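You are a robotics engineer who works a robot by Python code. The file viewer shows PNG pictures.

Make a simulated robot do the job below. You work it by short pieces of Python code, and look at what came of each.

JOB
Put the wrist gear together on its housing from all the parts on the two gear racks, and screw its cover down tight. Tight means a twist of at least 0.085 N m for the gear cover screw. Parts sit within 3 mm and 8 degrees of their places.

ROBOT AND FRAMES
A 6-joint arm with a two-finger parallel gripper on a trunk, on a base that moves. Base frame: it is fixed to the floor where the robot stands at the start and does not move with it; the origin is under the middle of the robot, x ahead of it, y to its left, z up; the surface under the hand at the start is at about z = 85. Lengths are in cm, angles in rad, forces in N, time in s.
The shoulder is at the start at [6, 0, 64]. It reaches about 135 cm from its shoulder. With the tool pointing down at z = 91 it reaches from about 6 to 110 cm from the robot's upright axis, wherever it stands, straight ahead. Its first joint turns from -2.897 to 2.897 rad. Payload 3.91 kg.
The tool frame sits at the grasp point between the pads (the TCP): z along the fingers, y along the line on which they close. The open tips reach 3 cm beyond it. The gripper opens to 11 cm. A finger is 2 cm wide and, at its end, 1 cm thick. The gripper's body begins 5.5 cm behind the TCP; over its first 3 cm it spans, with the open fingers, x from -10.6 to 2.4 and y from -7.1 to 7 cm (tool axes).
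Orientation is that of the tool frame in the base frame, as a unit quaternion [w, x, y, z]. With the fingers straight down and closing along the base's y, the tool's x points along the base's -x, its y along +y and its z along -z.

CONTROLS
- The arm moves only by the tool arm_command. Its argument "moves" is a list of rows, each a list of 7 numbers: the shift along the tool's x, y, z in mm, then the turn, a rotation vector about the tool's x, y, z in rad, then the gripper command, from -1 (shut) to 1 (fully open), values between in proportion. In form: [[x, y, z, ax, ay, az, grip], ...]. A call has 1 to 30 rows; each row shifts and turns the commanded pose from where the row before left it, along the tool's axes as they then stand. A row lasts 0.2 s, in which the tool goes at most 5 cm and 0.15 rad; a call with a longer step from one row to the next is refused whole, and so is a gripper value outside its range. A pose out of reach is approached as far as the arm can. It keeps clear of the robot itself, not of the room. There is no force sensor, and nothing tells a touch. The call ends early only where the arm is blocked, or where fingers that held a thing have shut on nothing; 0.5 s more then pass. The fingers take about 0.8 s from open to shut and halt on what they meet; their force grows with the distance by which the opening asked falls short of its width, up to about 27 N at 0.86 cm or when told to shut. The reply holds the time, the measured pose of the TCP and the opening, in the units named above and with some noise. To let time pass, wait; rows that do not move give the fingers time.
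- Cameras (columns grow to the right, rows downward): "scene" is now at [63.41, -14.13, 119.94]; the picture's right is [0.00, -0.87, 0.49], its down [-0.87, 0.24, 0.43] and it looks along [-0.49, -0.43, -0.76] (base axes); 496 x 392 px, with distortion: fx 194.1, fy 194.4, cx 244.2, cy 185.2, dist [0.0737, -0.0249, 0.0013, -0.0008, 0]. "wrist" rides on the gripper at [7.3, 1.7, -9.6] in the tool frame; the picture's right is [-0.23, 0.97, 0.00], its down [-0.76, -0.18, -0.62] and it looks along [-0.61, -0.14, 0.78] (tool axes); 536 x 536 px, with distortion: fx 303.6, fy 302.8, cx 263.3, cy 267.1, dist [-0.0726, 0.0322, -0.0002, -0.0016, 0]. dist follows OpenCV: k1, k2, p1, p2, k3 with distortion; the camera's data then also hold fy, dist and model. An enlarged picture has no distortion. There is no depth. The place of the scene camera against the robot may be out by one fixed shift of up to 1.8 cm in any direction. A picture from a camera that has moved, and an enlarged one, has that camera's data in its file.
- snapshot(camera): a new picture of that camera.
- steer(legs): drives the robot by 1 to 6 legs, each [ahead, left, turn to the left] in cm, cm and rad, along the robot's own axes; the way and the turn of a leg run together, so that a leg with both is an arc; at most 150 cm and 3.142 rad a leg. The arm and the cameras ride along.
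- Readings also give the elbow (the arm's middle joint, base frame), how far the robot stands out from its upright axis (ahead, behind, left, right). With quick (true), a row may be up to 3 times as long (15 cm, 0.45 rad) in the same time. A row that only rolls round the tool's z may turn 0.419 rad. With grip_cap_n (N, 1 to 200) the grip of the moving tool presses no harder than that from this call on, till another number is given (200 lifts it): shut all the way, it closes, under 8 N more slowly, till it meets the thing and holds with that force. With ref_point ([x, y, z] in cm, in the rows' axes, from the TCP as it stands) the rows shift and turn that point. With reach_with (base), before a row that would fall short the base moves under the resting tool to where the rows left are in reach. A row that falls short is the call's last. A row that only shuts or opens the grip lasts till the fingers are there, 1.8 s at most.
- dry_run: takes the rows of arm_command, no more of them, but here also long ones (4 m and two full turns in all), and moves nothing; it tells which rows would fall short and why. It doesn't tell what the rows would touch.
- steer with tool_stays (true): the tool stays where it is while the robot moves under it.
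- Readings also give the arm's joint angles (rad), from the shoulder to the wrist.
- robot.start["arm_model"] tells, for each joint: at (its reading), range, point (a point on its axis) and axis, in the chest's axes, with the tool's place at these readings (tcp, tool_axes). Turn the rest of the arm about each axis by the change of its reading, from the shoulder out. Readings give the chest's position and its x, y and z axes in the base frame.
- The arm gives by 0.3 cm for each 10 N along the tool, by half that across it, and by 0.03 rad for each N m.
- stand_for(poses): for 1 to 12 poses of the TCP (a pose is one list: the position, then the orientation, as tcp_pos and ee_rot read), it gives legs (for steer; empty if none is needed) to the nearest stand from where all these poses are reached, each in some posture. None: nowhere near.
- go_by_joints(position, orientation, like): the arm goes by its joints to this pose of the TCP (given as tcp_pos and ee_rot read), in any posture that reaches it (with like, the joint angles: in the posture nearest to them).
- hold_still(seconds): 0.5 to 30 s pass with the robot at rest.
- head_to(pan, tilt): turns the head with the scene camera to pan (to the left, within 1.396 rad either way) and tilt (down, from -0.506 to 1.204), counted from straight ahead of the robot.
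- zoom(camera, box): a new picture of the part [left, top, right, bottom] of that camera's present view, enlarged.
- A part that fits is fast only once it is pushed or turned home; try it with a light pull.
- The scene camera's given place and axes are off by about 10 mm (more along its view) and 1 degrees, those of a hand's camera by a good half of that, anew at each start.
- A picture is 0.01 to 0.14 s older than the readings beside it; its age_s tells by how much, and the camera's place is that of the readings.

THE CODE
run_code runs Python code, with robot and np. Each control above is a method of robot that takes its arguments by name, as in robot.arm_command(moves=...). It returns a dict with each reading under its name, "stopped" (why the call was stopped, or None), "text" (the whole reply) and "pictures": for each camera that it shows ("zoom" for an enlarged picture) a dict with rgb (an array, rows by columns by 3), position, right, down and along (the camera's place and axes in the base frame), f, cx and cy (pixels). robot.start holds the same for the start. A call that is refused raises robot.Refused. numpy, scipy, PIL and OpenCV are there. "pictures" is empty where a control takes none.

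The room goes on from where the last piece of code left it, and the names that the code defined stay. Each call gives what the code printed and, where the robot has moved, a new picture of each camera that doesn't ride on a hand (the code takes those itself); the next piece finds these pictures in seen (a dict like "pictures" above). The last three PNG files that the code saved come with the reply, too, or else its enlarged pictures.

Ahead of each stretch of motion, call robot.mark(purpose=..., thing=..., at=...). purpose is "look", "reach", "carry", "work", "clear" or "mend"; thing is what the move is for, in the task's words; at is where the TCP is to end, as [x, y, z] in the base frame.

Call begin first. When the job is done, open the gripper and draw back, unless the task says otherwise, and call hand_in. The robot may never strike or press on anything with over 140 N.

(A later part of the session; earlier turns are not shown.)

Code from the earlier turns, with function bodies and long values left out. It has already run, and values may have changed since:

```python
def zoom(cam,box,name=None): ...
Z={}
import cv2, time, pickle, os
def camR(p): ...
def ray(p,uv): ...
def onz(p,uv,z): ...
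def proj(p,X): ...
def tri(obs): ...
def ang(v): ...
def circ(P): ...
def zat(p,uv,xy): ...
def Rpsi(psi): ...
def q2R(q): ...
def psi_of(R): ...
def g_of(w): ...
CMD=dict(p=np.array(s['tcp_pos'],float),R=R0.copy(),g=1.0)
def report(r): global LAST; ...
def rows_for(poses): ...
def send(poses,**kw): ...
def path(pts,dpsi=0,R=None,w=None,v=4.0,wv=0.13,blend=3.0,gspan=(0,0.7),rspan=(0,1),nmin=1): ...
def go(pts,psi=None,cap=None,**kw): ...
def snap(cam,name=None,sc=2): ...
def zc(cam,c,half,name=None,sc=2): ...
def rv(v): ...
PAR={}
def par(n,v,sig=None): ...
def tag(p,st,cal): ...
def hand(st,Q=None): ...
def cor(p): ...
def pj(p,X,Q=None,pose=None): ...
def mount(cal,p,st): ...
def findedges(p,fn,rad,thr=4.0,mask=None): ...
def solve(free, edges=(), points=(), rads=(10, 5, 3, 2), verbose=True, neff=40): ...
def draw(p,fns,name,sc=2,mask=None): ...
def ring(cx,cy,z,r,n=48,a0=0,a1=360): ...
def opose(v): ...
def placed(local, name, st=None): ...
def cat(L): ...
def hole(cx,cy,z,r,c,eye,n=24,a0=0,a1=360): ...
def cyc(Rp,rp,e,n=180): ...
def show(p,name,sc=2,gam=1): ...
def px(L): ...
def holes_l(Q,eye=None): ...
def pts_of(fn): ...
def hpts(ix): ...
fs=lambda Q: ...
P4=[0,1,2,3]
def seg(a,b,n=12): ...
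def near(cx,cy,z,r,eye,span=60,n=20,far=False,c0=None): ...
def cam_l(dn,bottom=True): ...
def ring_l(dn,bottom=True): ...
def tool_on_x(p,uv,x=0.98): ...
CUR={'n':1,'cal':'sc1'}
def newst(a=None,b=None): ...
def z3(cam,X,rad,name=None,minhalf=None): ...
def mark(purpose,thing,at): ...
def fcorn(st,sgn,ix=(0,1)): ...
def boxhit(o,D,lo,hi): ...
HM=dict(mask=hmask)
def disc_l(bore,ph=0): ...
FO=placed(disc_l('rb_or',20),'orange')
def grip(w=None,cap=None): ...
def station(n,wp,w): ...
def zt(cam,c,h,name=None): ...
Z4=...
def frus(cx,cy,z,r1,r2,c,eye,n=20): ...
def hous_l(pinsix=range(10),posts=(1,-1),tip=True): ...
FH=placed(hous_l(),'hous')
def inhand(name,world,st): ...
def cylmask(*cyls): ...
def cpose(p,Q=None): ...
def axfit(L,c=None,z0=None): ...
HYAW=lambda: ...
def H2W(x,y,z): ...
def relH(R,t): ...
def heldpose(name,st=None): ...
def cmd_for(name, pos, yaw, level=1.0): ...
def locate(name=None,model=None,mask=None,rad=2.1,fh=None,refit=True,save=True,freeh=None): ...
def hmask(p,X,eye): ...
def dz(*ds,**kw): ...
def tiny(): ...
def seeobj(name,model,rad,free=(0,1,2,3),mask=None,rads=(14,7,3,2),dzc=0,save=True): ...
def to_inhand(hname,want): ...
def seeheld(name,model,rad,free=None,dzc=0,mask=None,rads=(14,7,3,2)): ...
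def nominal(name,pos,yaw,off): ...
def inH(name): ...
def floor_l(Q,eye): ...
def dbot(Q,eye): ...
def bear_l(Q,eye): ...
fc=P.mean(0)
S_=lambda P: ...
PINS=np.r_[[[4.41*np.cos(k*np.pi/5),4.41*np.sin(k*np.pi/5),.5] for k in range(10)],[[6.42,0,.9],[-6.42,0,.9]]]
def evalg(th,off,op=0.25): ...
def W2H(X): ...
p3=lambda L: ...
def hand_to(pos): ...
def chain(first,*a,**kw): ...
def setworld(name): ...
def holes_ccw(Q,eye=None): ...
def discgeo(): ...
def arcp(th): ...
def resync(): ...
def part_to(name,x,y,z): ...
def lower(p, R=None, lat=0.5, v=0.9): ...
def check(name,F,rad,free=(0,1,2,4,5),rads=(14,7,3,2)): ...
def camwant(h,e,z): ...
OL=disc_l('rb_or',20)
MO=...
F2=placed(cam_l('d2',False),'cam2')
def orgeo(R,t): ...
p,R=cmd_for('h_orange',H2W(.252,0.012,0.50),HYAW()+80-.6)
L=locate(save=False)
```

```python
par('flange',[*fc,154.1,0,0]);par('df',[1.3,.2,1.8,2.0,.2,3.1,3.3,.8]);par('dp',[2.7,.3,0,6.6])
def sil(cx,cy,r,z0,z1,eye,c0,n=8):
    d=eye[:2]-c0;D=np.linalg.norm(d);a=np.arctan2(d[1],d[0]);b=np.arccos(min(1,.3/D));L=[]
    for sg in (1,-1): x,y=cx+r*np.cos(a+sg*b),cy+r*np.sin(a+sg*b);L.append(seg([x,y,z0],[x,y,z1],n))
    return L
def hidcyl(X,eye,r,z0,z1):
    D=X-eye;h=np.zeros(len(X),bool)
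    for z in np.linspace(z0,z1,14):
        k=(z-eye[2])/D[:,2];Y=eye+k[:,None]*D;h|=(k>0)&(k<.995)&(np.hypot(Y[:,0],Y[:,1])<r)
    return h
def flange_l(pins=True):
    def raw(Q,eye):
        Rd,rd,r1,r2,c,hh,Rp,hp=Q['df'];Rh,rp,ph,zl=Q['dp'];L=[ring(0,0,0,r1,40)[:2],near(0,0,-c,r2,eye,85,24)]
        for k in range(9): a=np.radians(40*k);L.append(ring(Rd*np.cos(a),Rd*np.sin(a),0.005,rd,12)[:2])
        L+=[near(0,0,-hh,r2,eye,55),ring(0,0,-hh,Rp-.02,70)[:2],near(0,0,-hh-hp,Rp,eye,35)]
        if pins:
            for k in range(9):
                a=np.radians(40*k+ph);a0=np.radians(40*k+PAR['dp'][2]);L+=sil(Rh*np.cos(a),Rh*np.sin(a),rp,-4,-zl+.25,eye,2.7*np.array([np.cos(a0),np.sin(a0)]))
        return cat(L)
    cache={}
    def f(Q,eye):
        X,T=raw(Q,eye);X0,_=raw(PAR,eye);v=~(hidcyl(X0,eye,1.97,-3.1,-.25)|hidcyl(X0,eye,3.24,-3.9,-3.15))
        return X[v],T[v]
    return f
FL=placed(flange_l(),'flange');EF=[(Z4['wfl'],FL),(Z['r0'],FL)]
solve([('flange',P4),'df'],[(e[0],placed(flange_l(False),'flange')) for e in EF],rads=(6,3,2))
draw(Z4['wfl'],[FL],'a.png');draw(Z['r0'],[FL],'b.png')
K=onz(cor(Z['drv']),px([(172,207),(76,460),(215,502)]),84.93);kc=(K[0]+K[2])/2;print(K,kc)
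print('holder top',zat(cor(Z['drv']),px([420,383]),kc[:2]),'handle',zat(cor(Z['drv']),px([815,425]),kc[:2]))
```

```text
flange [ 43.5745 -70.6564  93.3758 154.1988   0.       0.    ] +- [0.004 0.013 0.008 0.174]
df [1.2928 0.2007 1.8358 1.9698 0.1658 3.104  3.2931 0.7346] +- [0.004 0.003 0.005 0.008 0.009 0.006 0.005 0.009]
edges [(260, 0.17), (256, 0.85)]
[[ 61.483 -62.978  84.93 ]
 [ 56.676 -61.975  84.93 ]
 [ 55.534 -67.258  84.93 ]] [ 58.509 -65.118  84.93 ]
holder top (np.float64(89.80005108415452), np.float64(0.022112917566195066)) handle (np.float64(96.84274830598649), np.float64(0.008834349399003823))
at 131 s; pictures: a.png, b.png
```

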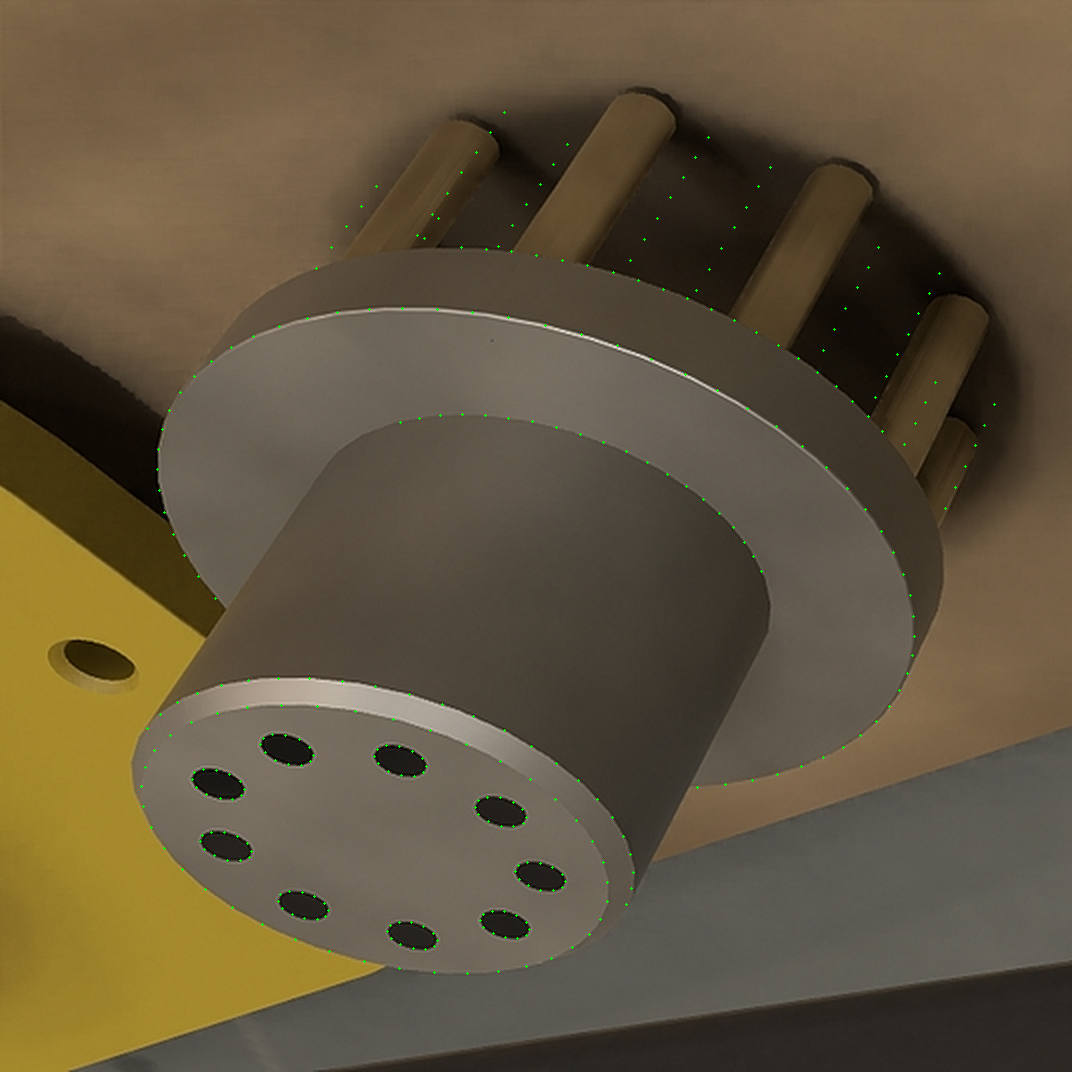

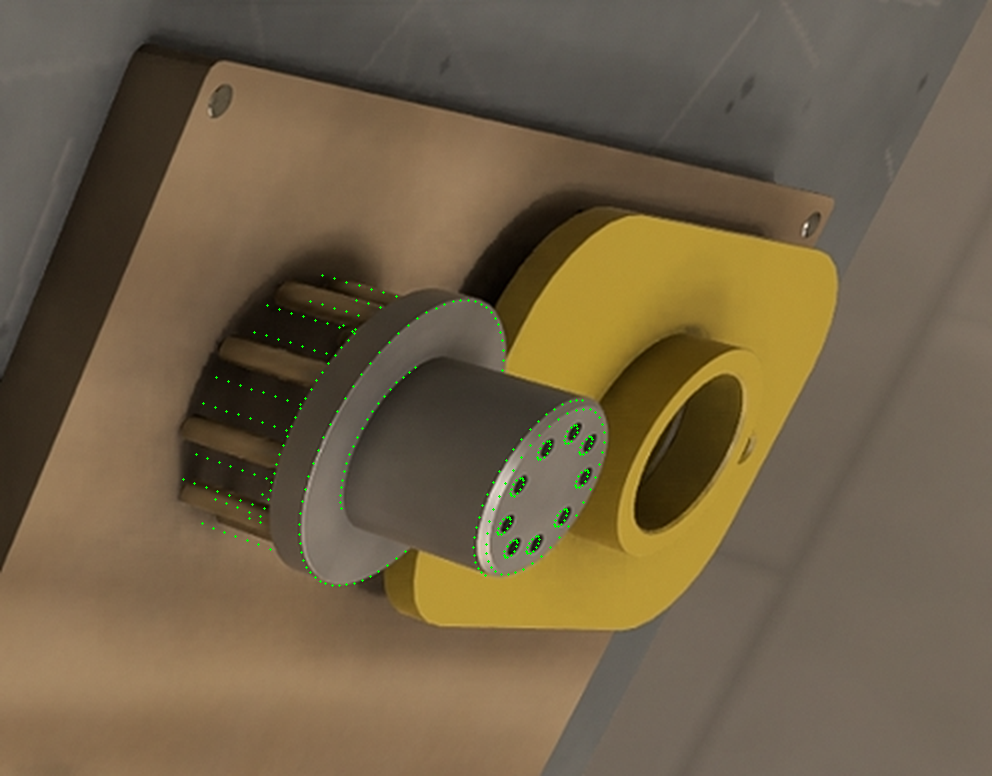

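```python
PAR['dp'][2]=20
solve([('flange',P4),('dp',[0,1,2])],EF[:1],rads=(8,4,2))
OFF=np.array([.1,.22,.25]);tg=PAR['flange'][:3]+[0,0,4.3]-OFF
mark('reach','output flange',tg-[0,0,3.4])
p=CMD['p'];go([[p[0],p[1]-1,99.5],[tg[0],tg[1],99.5],tg],R=Rpsi(-35),w=5.4,blend=2.5,v=3.5,gspan=(.15,.75),rspan=(.08,.8))
E=seeobj('flange',flange_l(),4.0,dzc=-2,rads=(20,10,5,2))
show(CUR['wrist'],'c.png')
ZF=dict(cv=z3('wrist',[40,-82,89],7),scv=z3('scene',[40,-82,89],7))
```

```text
flange [ 43.5754 -70.6592  93.3718 154.2077   0.       0.    ] +- [0.006 0.02  0.013 0.192]
dp [ 2.6852  0.2981 19.9727  6.6   ] +- [0.006 0.004 0.232]
edges [(308, 0.17)]
t 134.2 tcp [ 43.63 -70.81  97.71] psi -35.06 w 5.37 err [0.155 0.069 0.288] rot err [ 0.    -0.    -0.001] stopped None j [1.084, 0.351, 0.0, 1.295, 0.003, 1.492, -0.471]
station 59 hand [ 43.676 -70.548  97.628] -cmd [0.201 0.331 0.206] rot-cmd [ 2.7 -0.6 -0.8]
flange [ 43.6179 -70.7961  93.2034 154.2206   0.       0.    ] +- [0.002 0.002 0.003 0.097]
edges [(224, 0.73), (201, 0.66)]
in hand [   0.099   -0.248   -4.424 -170.732   -0.003   -0.001]
at 134 s; pictures: scene, a.png, b.png, c.png
```

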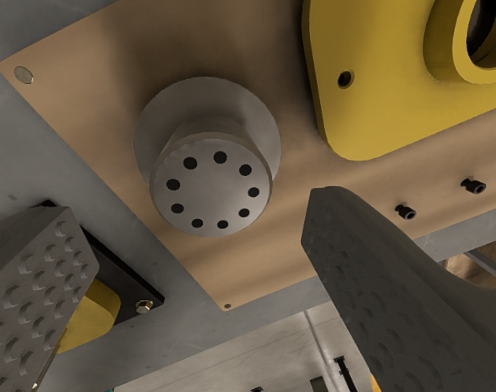

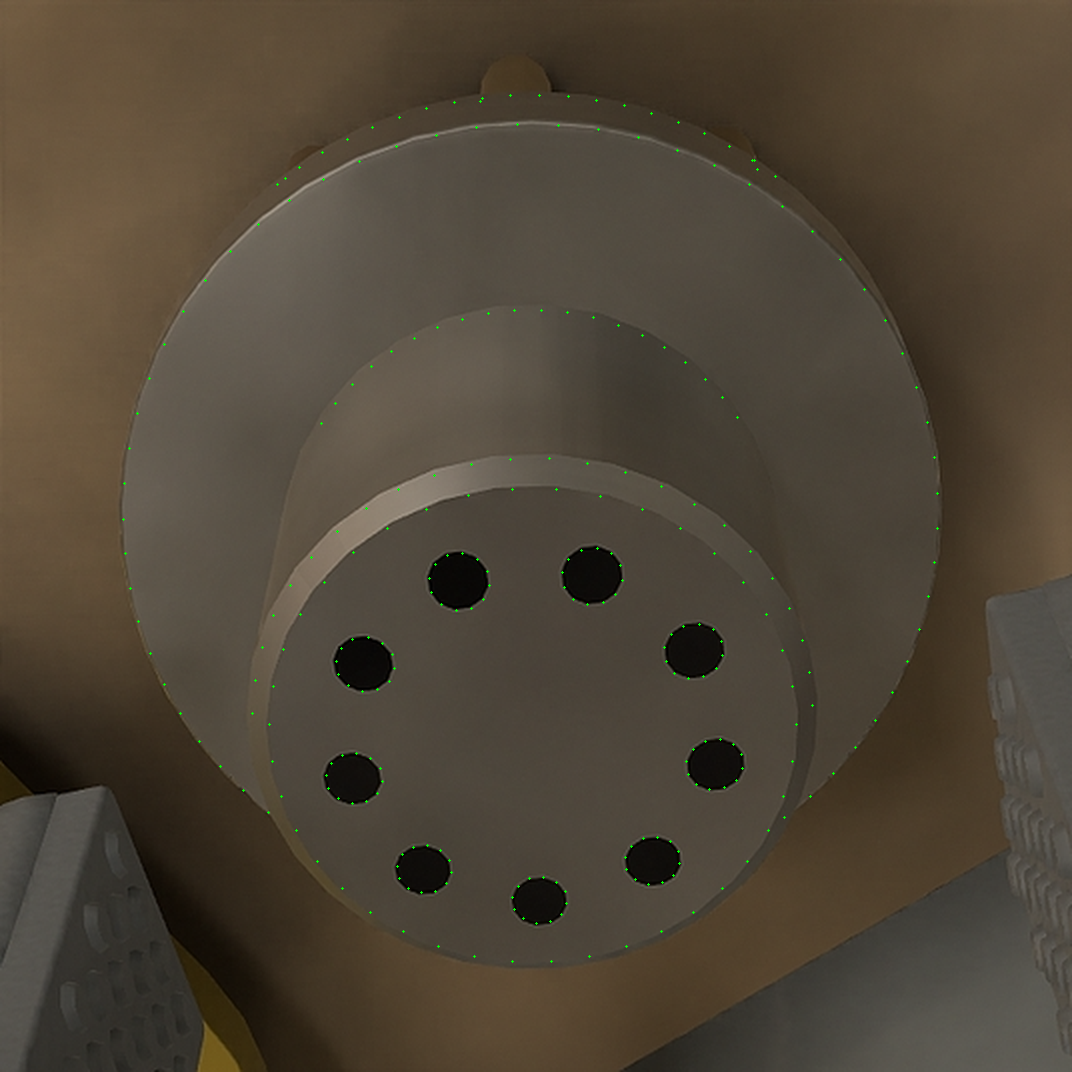

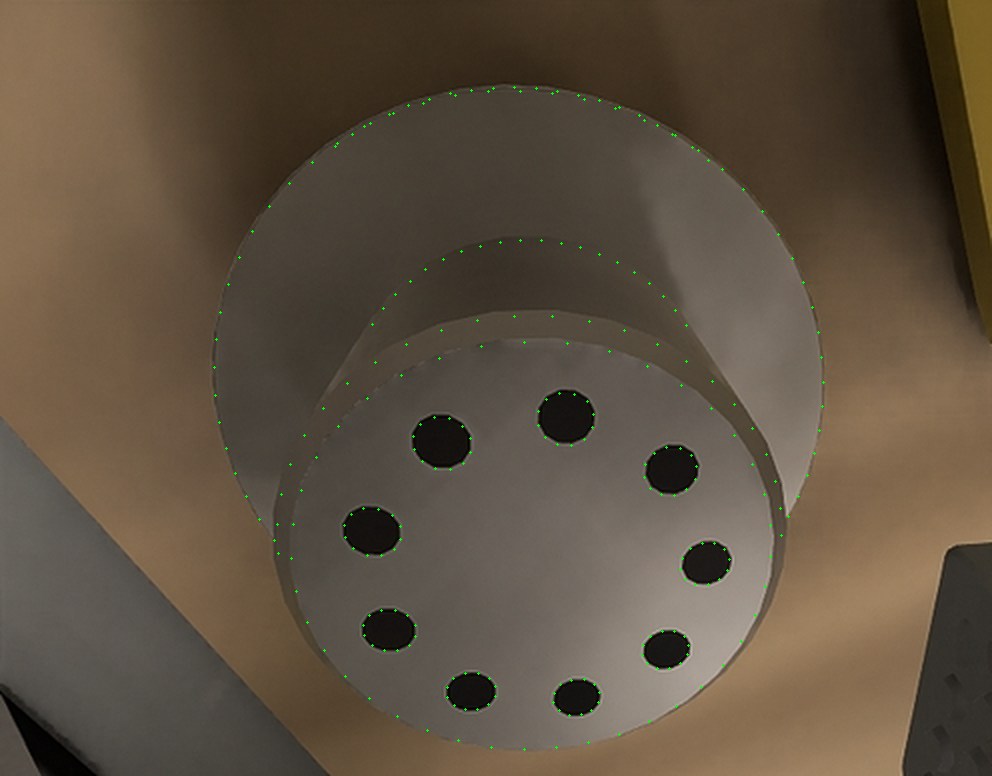

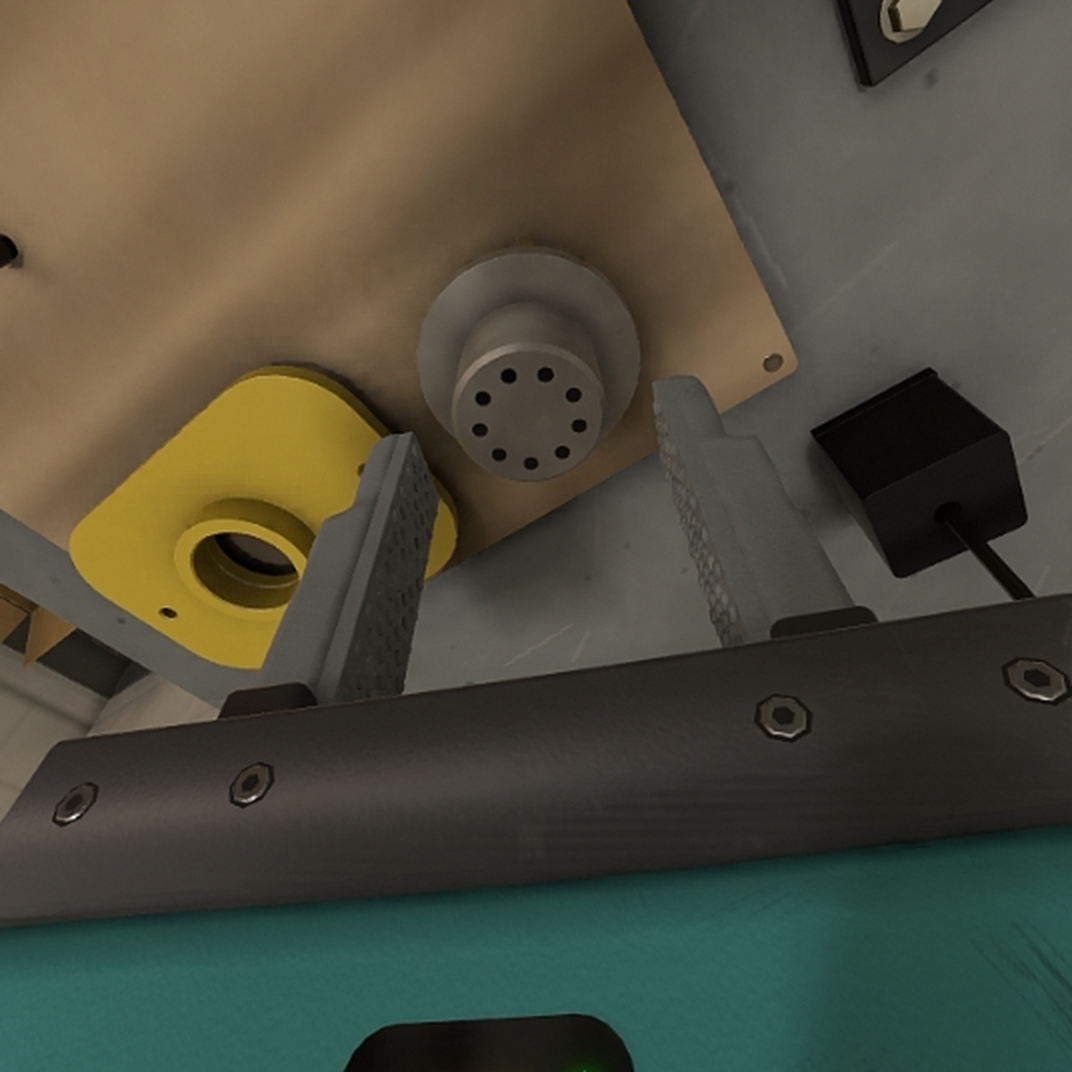

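```python
solve([('flange',P4),('df',[0,1,2,3,4,5,6])],E,rads=(5,3,2));inhand('h_flange','flange',CUR['n']);print(PAR['h_flange'])
ZF.update(scr1=zt('scene',(406,212),25,'c.png'),scr2=zt('scene',(472,186),25),wcv=zt('wrist',(125,258),100),scv=zt('scene',(400,80),100),key=zt('wrist',(470,245),65),W=CUR['wrist'],S=CUR['scene'])
wnt=[0,0,-1.0]
lower(to_inhand('h_flange',wnt),lat=1.0,v=1.2);grip(cap=200);PAR['h_flange'][:3]=wnt
E=seeheld('h_flange',flange_l(),3.8,dzc=-2,rads=(24,12,6,2))
```

```text
flange [ 43.6189 -70.8015  93.1949 154.2374   0.       0.    ] +- [0.001 0.001 0.003 0.084]
df [1.3051 0.2015 1.8524 2.0027 0.1552 3.1283 3.3144 0.7346] +- [0.002 0.001 0.003 0.003 0.015 0.01  0.002]
edges [(248, 0.15), (234, 0.15)]
[   0.103   -0.252   -4.433 -170.715   -0.003   -0.001]
t 135.5 tcp [ 43.59 -71.12  94.18] psi -35.06 w 5.37 err [0.173 0.015 0.191] rot err [ 0.    -0.    -0.001] stopped None j [1.087, 0.358, 0.0, 1.349, 0.003, 1.431, -0.475]
t 136.5 tcp [ 43.6  -71.14  94.17] psi -35.17 w 3.92 err [ 0.183 -0.005  0.181] rot err [ 0.003  0.001 -0.003] stopped None j [1.087, 0.36, 0.0, 1.347, 0.0, 1.435, -0.473]
station 60 hand [ 43.537 -70.941  94.194] -cmd [0.12  0.195 0.205] rot-cmd [ 3.7  3.2 -1.3]
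h_flange [   0.038    -0.001    -0.8729 -170.9913    0.0043   -0.001 ] +- [0.002 0.002 0.002 0.087 0.001 0.001]
edges [(234, 0.17), (213, 0.23)]
at 137 s; pictures: scene, c.png, a.png, b.png
```

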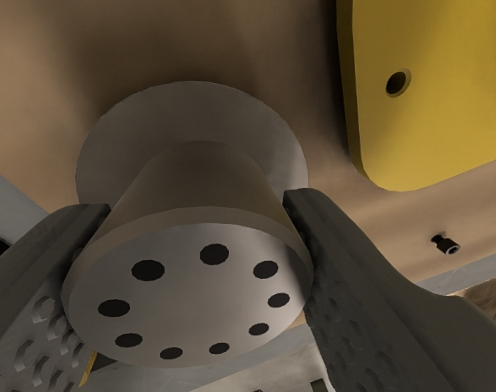

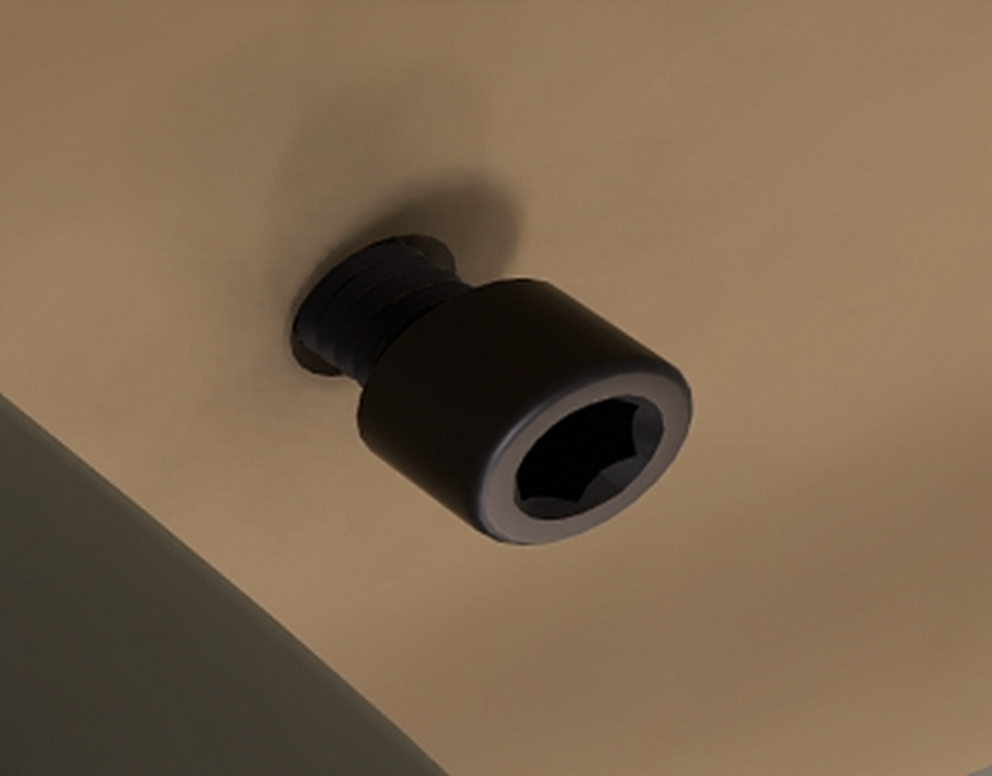

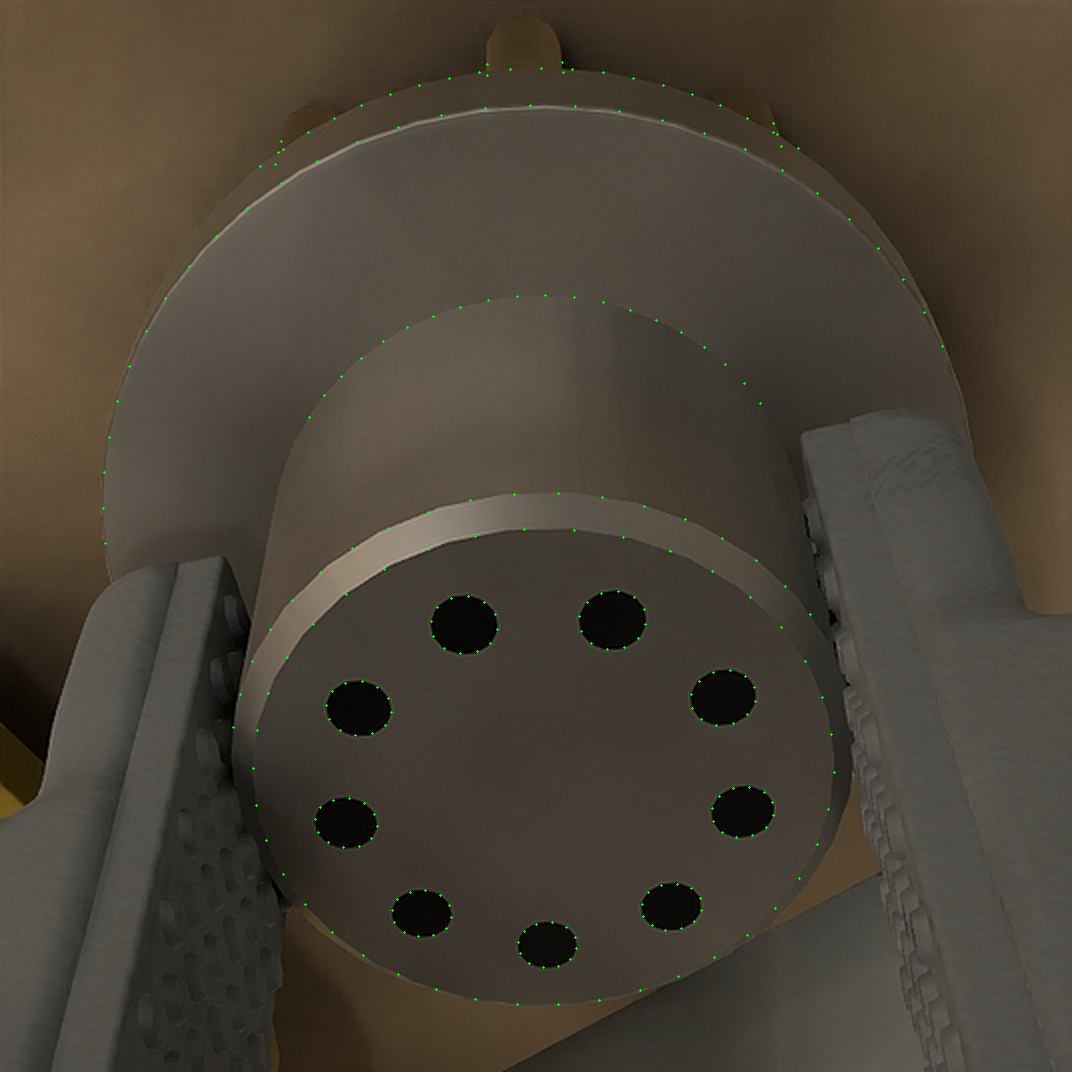

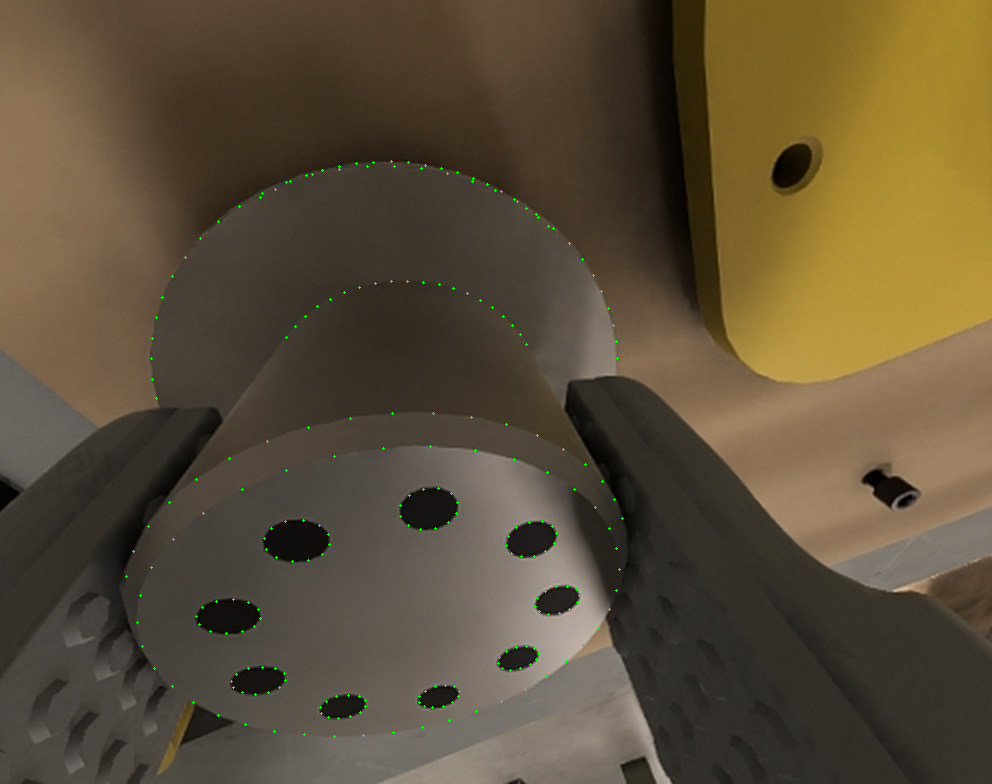

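```python
OFFH=np.array([.13,.2,.1])
p,R=nominal('h_flange',H2W(.12,-.02,7.2),HYAW()+100-.6,OFFH)
mark('carry','output flange',p-[0,0,3.5])
c=CMD['p'];go([[c[0],c[1],101.4],[p[0],p[1],101.4],p],R=R,blend=1.8,v=3.0,rspan=(.15,.85))
MF=dict(mask=cylmask(('h_flange',True,0,3.4,-3.95,-3.05),('h_flange',True,0,2.08,-3.1,0),('h_flange',True,0,3.05,-6.6,-3.9)))
def locF():
    L=locate(None,None,MF,save=False);n=CUR['n'];c=heldpose('h_flange')[1]-[0,0,2.4];G=placed(flange_l(),'h_flange',n)
    a=z3('wrist',c,4.3);solve(['h_flange'],[(a,G,HM),(CUR['scene'],G,HM)],rads=(12,6,3,2));R,t=heldpose('h_flange')
    print('TOP',relH(R,t),'PIN TIPS',W2H(t-6.6*R[:,2]));draw(a,[G],'a.png',mask=hmask);draw(L['zw'],[FH],'b.png',mask=MF['mask']);L['a']=a;return L
L=locF()
```

```text
t 140.0 tcp [ 41.87 -47.8   99.37] psi -12.06 w 3.92 err [0.148 0.    0.263] rot err [-0.002  0.    -0.004] stopped None j [0.929, -0.002, 0.0, 1.716, 0.002, 1.426, -0.717]
station 61 hand [ 41.889 -47.577  99.348] -cmd [0.167 0.223 0.24 ] rot-cmd [-0.2 -1.  -2.2]
st61 [-0.0102  0.0922 -0.0078 -0.0001  0.0011 -0.002 ] +- [0.021 0.016 0.01  0.001 0.001 0.   ]
edges [(324, 0.15), (258, 0.24)]
hand [ 41.862 -47.5    99.332] -cmd [0.14  0.3   0.225] rot-cmd [-0.3  0.1 -4.2] in housing [  0.221   0.029   8.198 -89.851   0.024   0.28 ]
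h_flange [   0.0359   -0.0014   -0.8694 -170.9818    0.0037   -0.0011] +- [0.002 0.002 0.002 0.097 0.001 0.001]
edges [(233, 0.19), (225, 0.24)]
TOP [ 0.219 -0.006  7.329 99.167 -1.021 -3.437] PIN TIPS [[ 0.242 -0.013  0.729]]
at 140 s; pictures: scene, a.png, b.png
```

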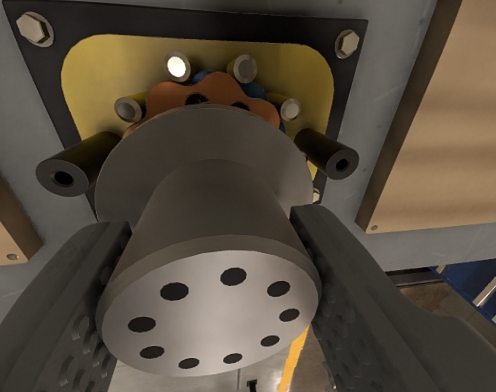

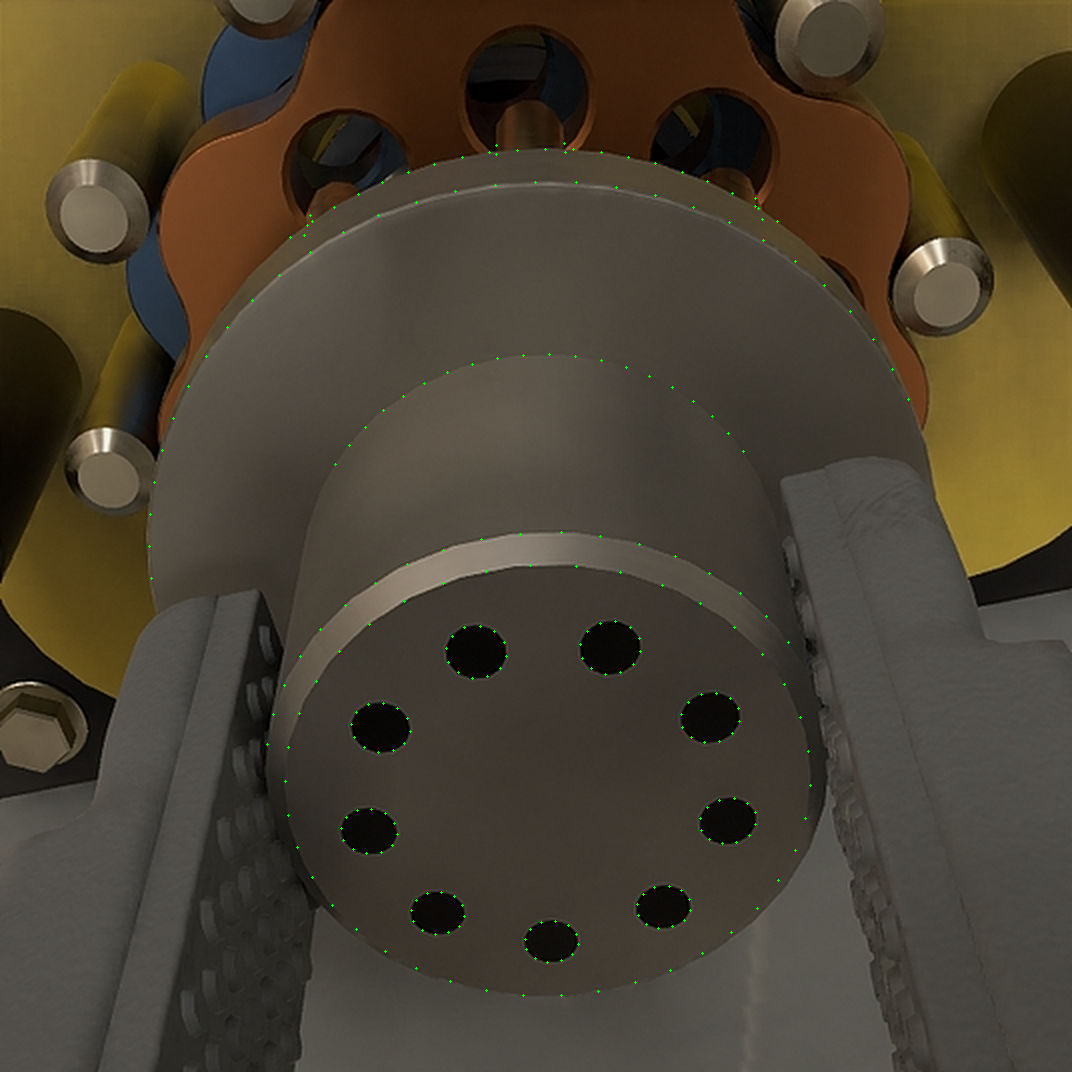

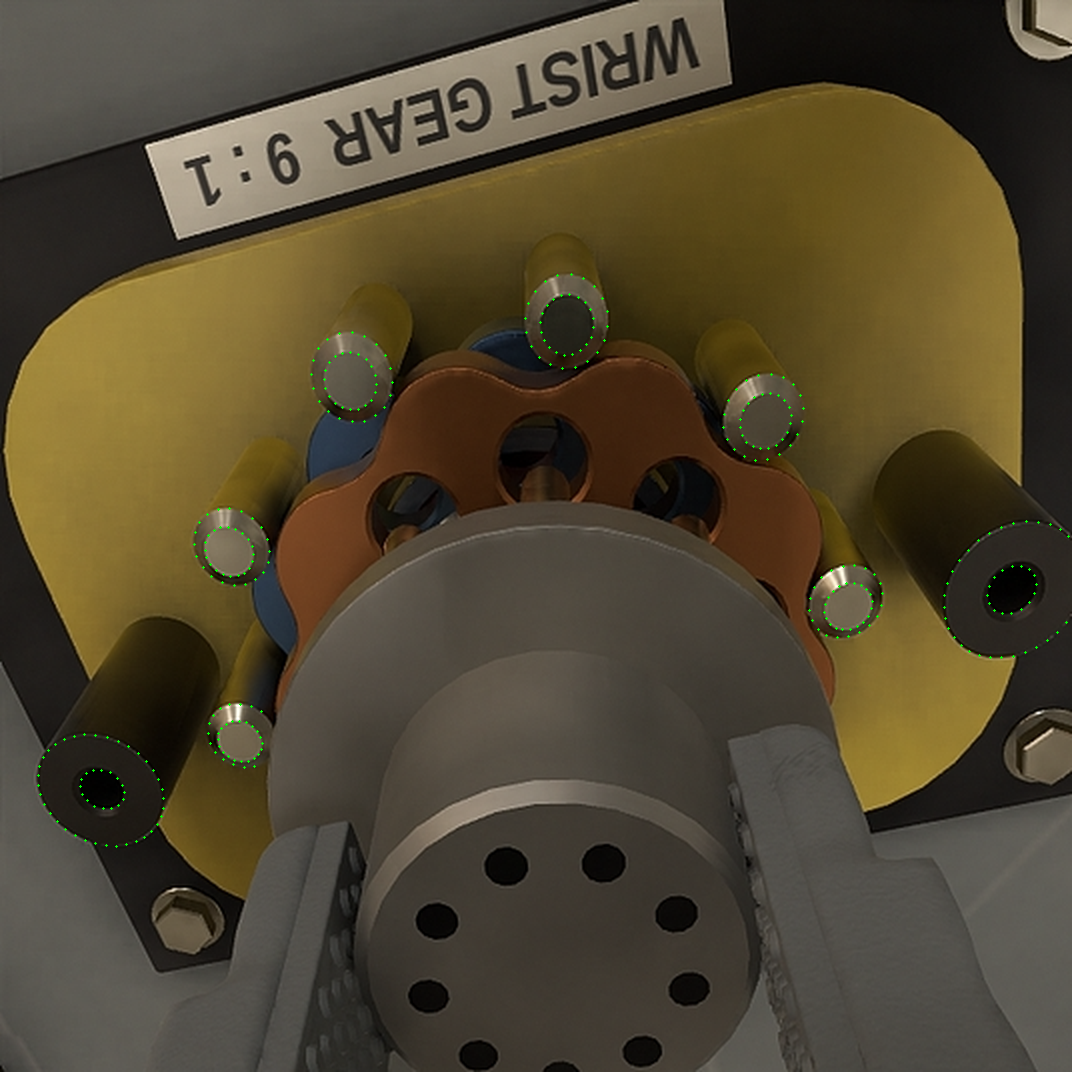

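```python
def Hd(x,y,z): return H2W(x,y,z)-H2W(0,0,0)
c=CMD['p'];mark('work','output flange',c+Hd(-.23,0,-3.6))
go([c+Hd(-.08,0,-1.3),c+Hd(-.21,0,-2.3)],dpsi=-.45,v=.5,blend=.3,rspan=(.55,1))
L=locF()
```

```text
t 141.8 tcp [ 41.87 -47.99  96.94] psi -12.40 w 3.92 err [0.193 0.015 0.133] rot err [ 0.002  0.002 -0.002] stopped None j [0.93, 0.005, 0.0, 1.752, 0.002, 1.384, -0.712]
station 62 hand [ 41.797 -47.715  96.766] -cmd [ 0.119  0.29  -0.041] rot-cmd [ 5.   1.2 -4.3]
st62 [ 0.0948  0.0173  0.1457 -0.0043 -0.0003  0.0037] +- [0.017 0.012 0.009 0.001 0.001 0.   ]
edges [(327, 0.2), (268, 0.21)]
hand [ 41.906 -47.714  96.927] -cmd [0.228 0.291 0.12 ] rot-cmd [ 0.7  0.9 -0.6] in housing [  0.021  -0.059   5.793 -90.093   1.02   -0.489]
h_flange [   0.0357   -0.0007   -0.871  -170.9995    0.0032   -0.0008] +- [0.002 0.002 0.002 0.096 0.001 0.001]
edges [(229, 0.16), (225, 0.19)]
TOP [ 0.02  -0.093  4.922 98.908  0.264 -3.656] PIN TIPS [[ 0.045 -0.092 -1.678]]
at 142 s; pictures: scene, a.png, b.png
```

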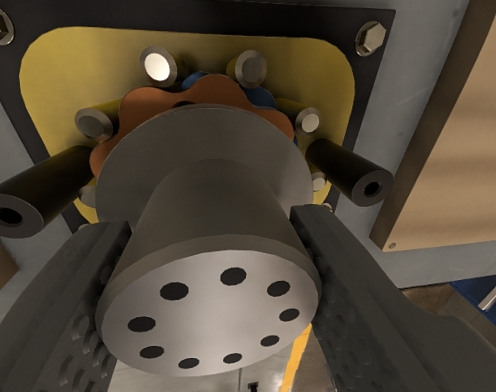

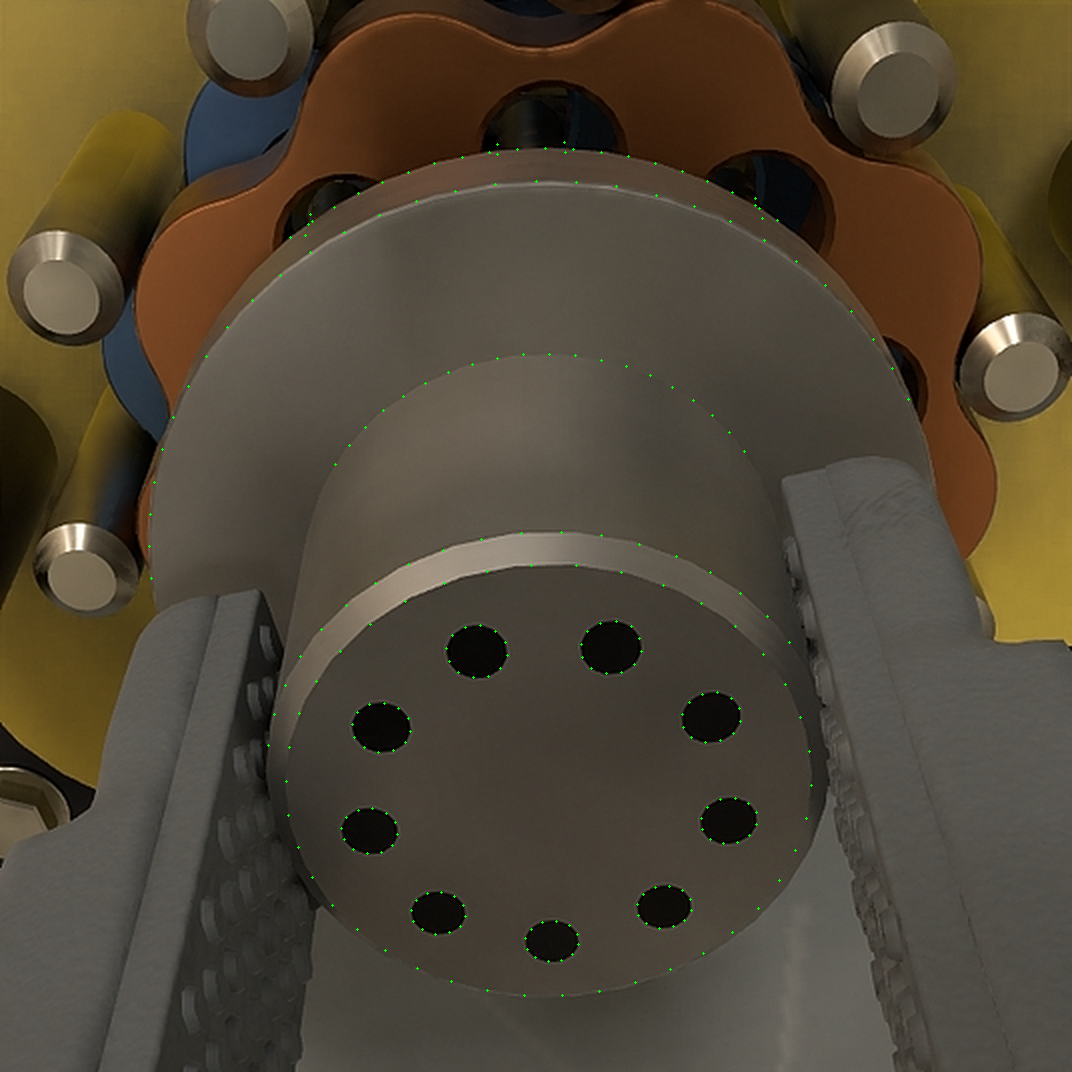

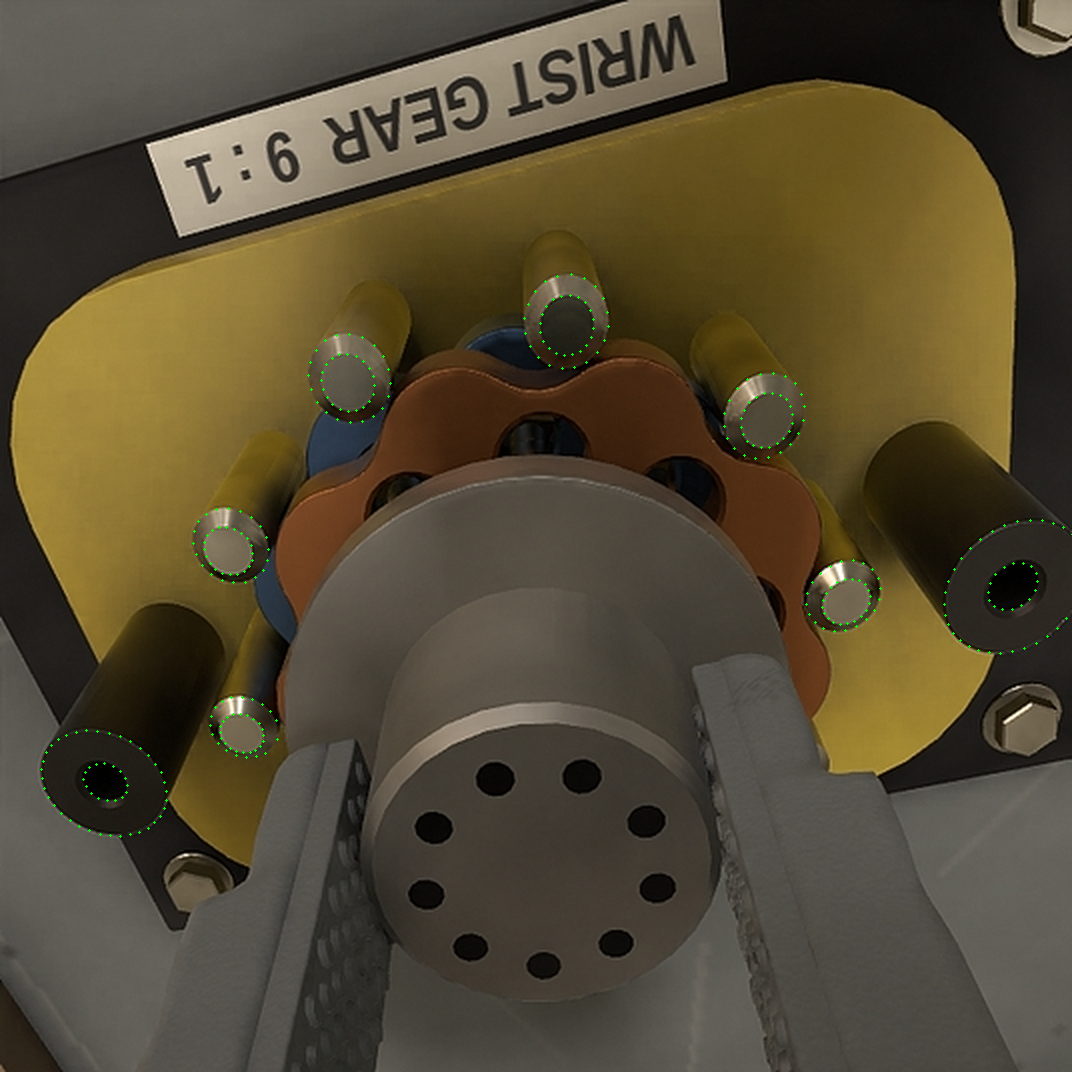

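```python
c=CMD['p'];R=rv([0,0,np.radians(-.3)])@CMD['R']
send([(c+Hd(-.065,.06,-d),R,-1.0) for d in (.04,.12,.25,.42,.58,.68)])
L=locF()
```

```text
t 143.2 tcp [ 41.87 -47.92  96.27] psi -12.40 w 3.92 err [0.265 0.136 0.143] rot err [0.002 0.002 0.003] stopped None j [0.932, 0.009, 0.0, 1.759, 0.003, 1.375, -0.714]
station 63 hand [ 41.802 -47.794  96.316] -cmd [0.197 0.262 0.189] rot-cmd [5.7 2.3 2.9]
st63 [ 0.0685  0.0191  0.0206 -0.0028  0.0006 -0.002 ] +- [0.016 0.011 0.009 0.001 0.001 0.   ]
edges [(324, 0.18), (266, 0.23)]
hand [ 41.858 -47.816  96.342] -cmd [0.253 0.24  0.214] rot-cmd [2.9 2.9 0.9] in housing [ -0.089  -0.034   5.207 -90.304   3.469  -2.217]
h_flange [   0.035    -0.0014   -0.8706 -170.9859    0.0036   -0.001 ] +- [0.002 0.002 0.002 0.098 0.001 0.001]
edges [(229, 0.17), (229, 0.21)]
TOP [-0.089 -0.066  4.336 98.71   2.477 -5.857] PIN TIPS [[-0.05  -0.049 -2.263]]
at 143 s; pictures: scene, a.png, b.png
```

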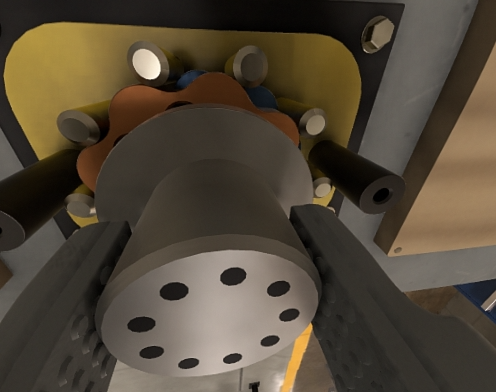

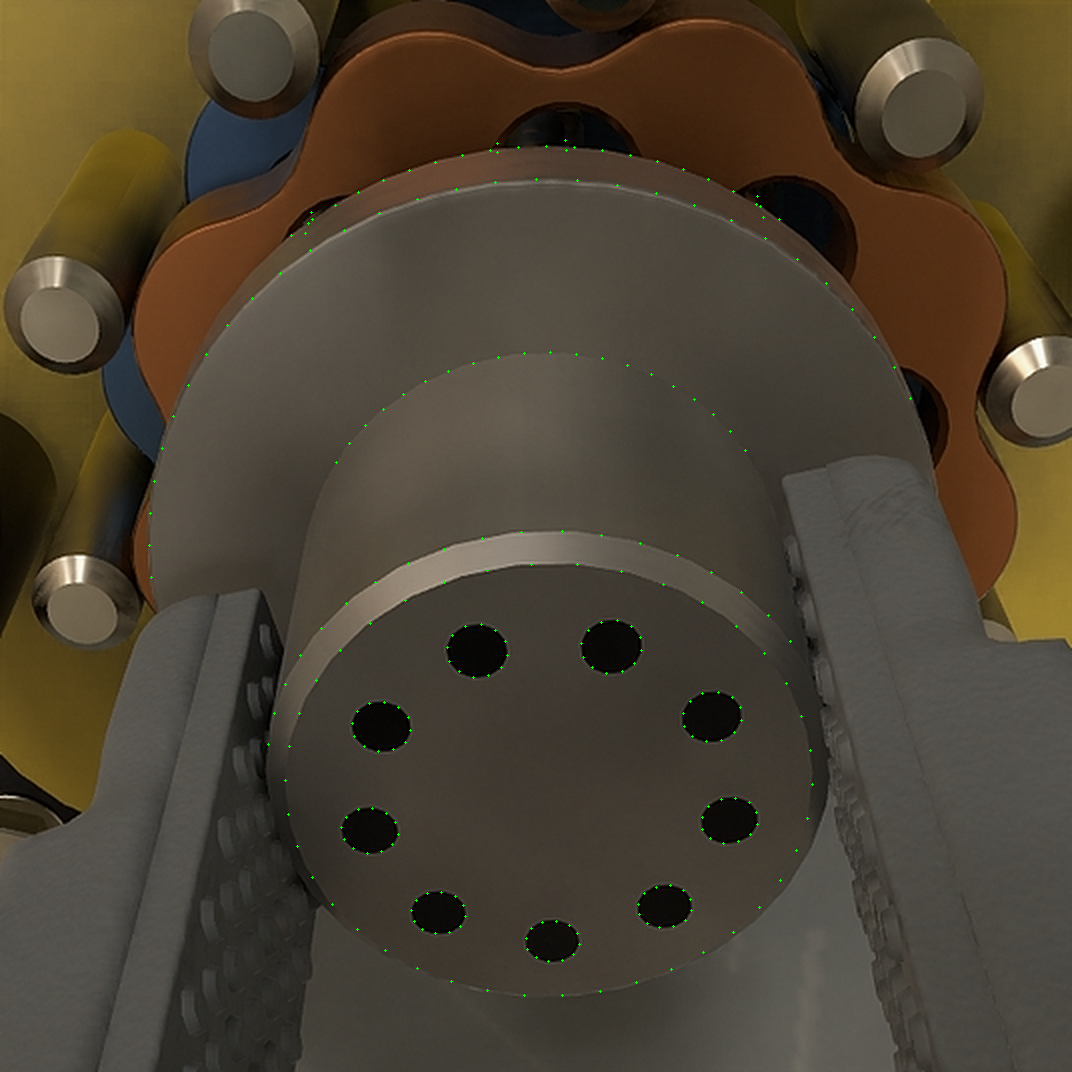

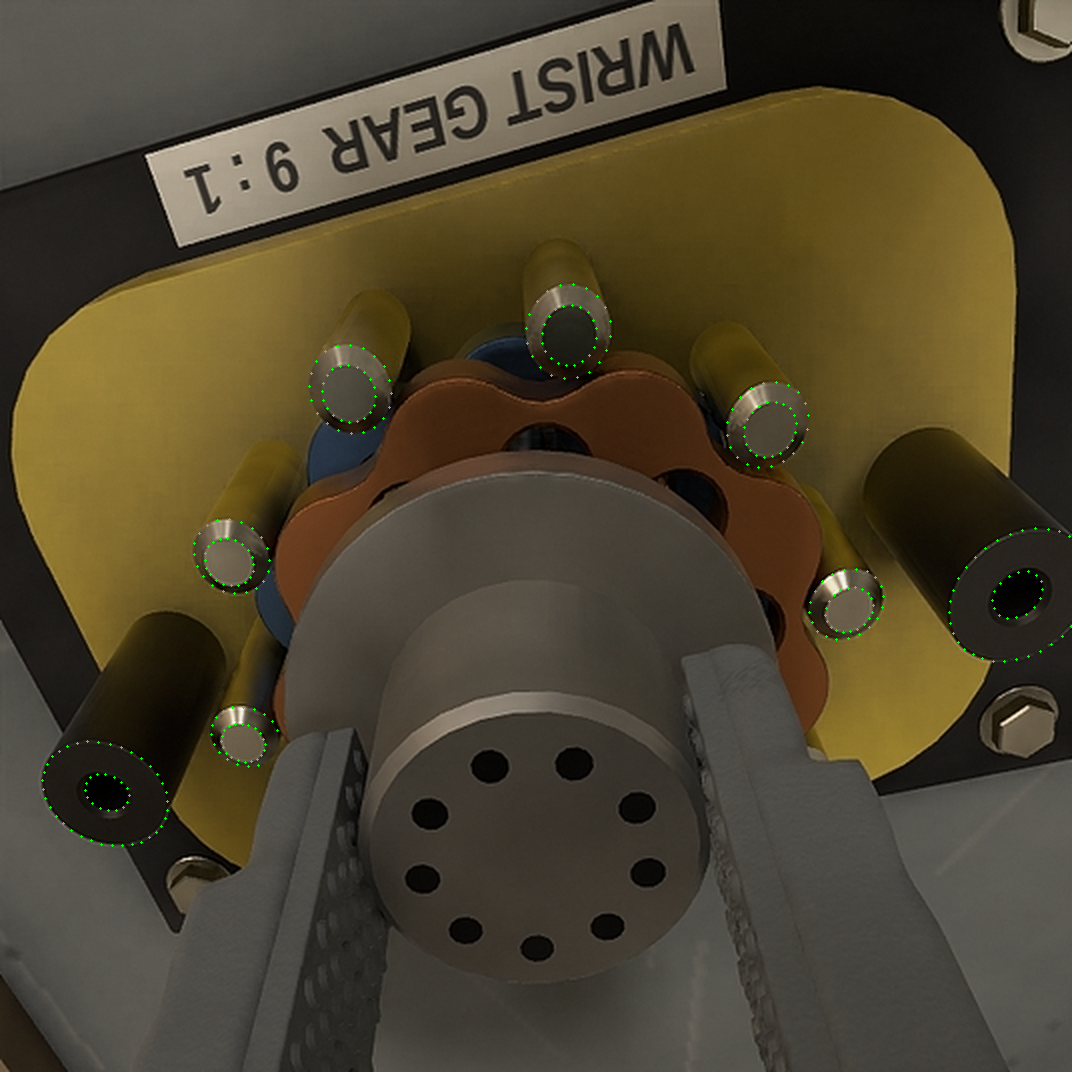

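```python
c=CMD['p'];R=CMD['R']
send([(c+Hd(.06,.05,-d),R,-1.0) for d in (.03,.12,.28,.48,.66,.78)])
L=locF()
```

```text
t 144.6 tcp [ 41.77 -47.86  95.77] psi -12.63 w 3.92 err [0.201 0.127 0.423] rot err [-0.002  0.    -0.001] stopped None j [0.932, 0.005, 0.0, 1.775, 0.002, 1.358, -0.712]
station 64 hand [ 41.716 -47.765  95.85 ] -cmd [0.147 0.222 0.502] rot-cmd [-2.3 -0.3 -0.5]
st64 [ 0.0723  0.0665 -0.1083 -0.0002  0.0012  0.0006] +- [0.014 0.01  0.009 0.001 0.001 0.   ]
edges [(330, 0.17), (261, 0.2)]
hand [ 41.779 -47.696  95.734] -cmd [0.21  0.29  0.387] rot-cmd [-2.6  0.9  0.1] in housing [  0.011   0.069   4.6   -90.351   0.312   2.683]
h_flange [   0.0349   -0.0012   -0.8699 -171.0039    0.0041   -0.001 ] +- [0.002 0.002 0.002 0.098 0.001 0.001]
edges [(226, 0.17), (230, 0.19)]
TOP [ 0.007  0.034  3.73  98.645 -0.757 -1.415] PIN TIPS [[ 0.017  0.029 -2.87 ]]
at 145 s; pictures: scene, a.png, b.png
```

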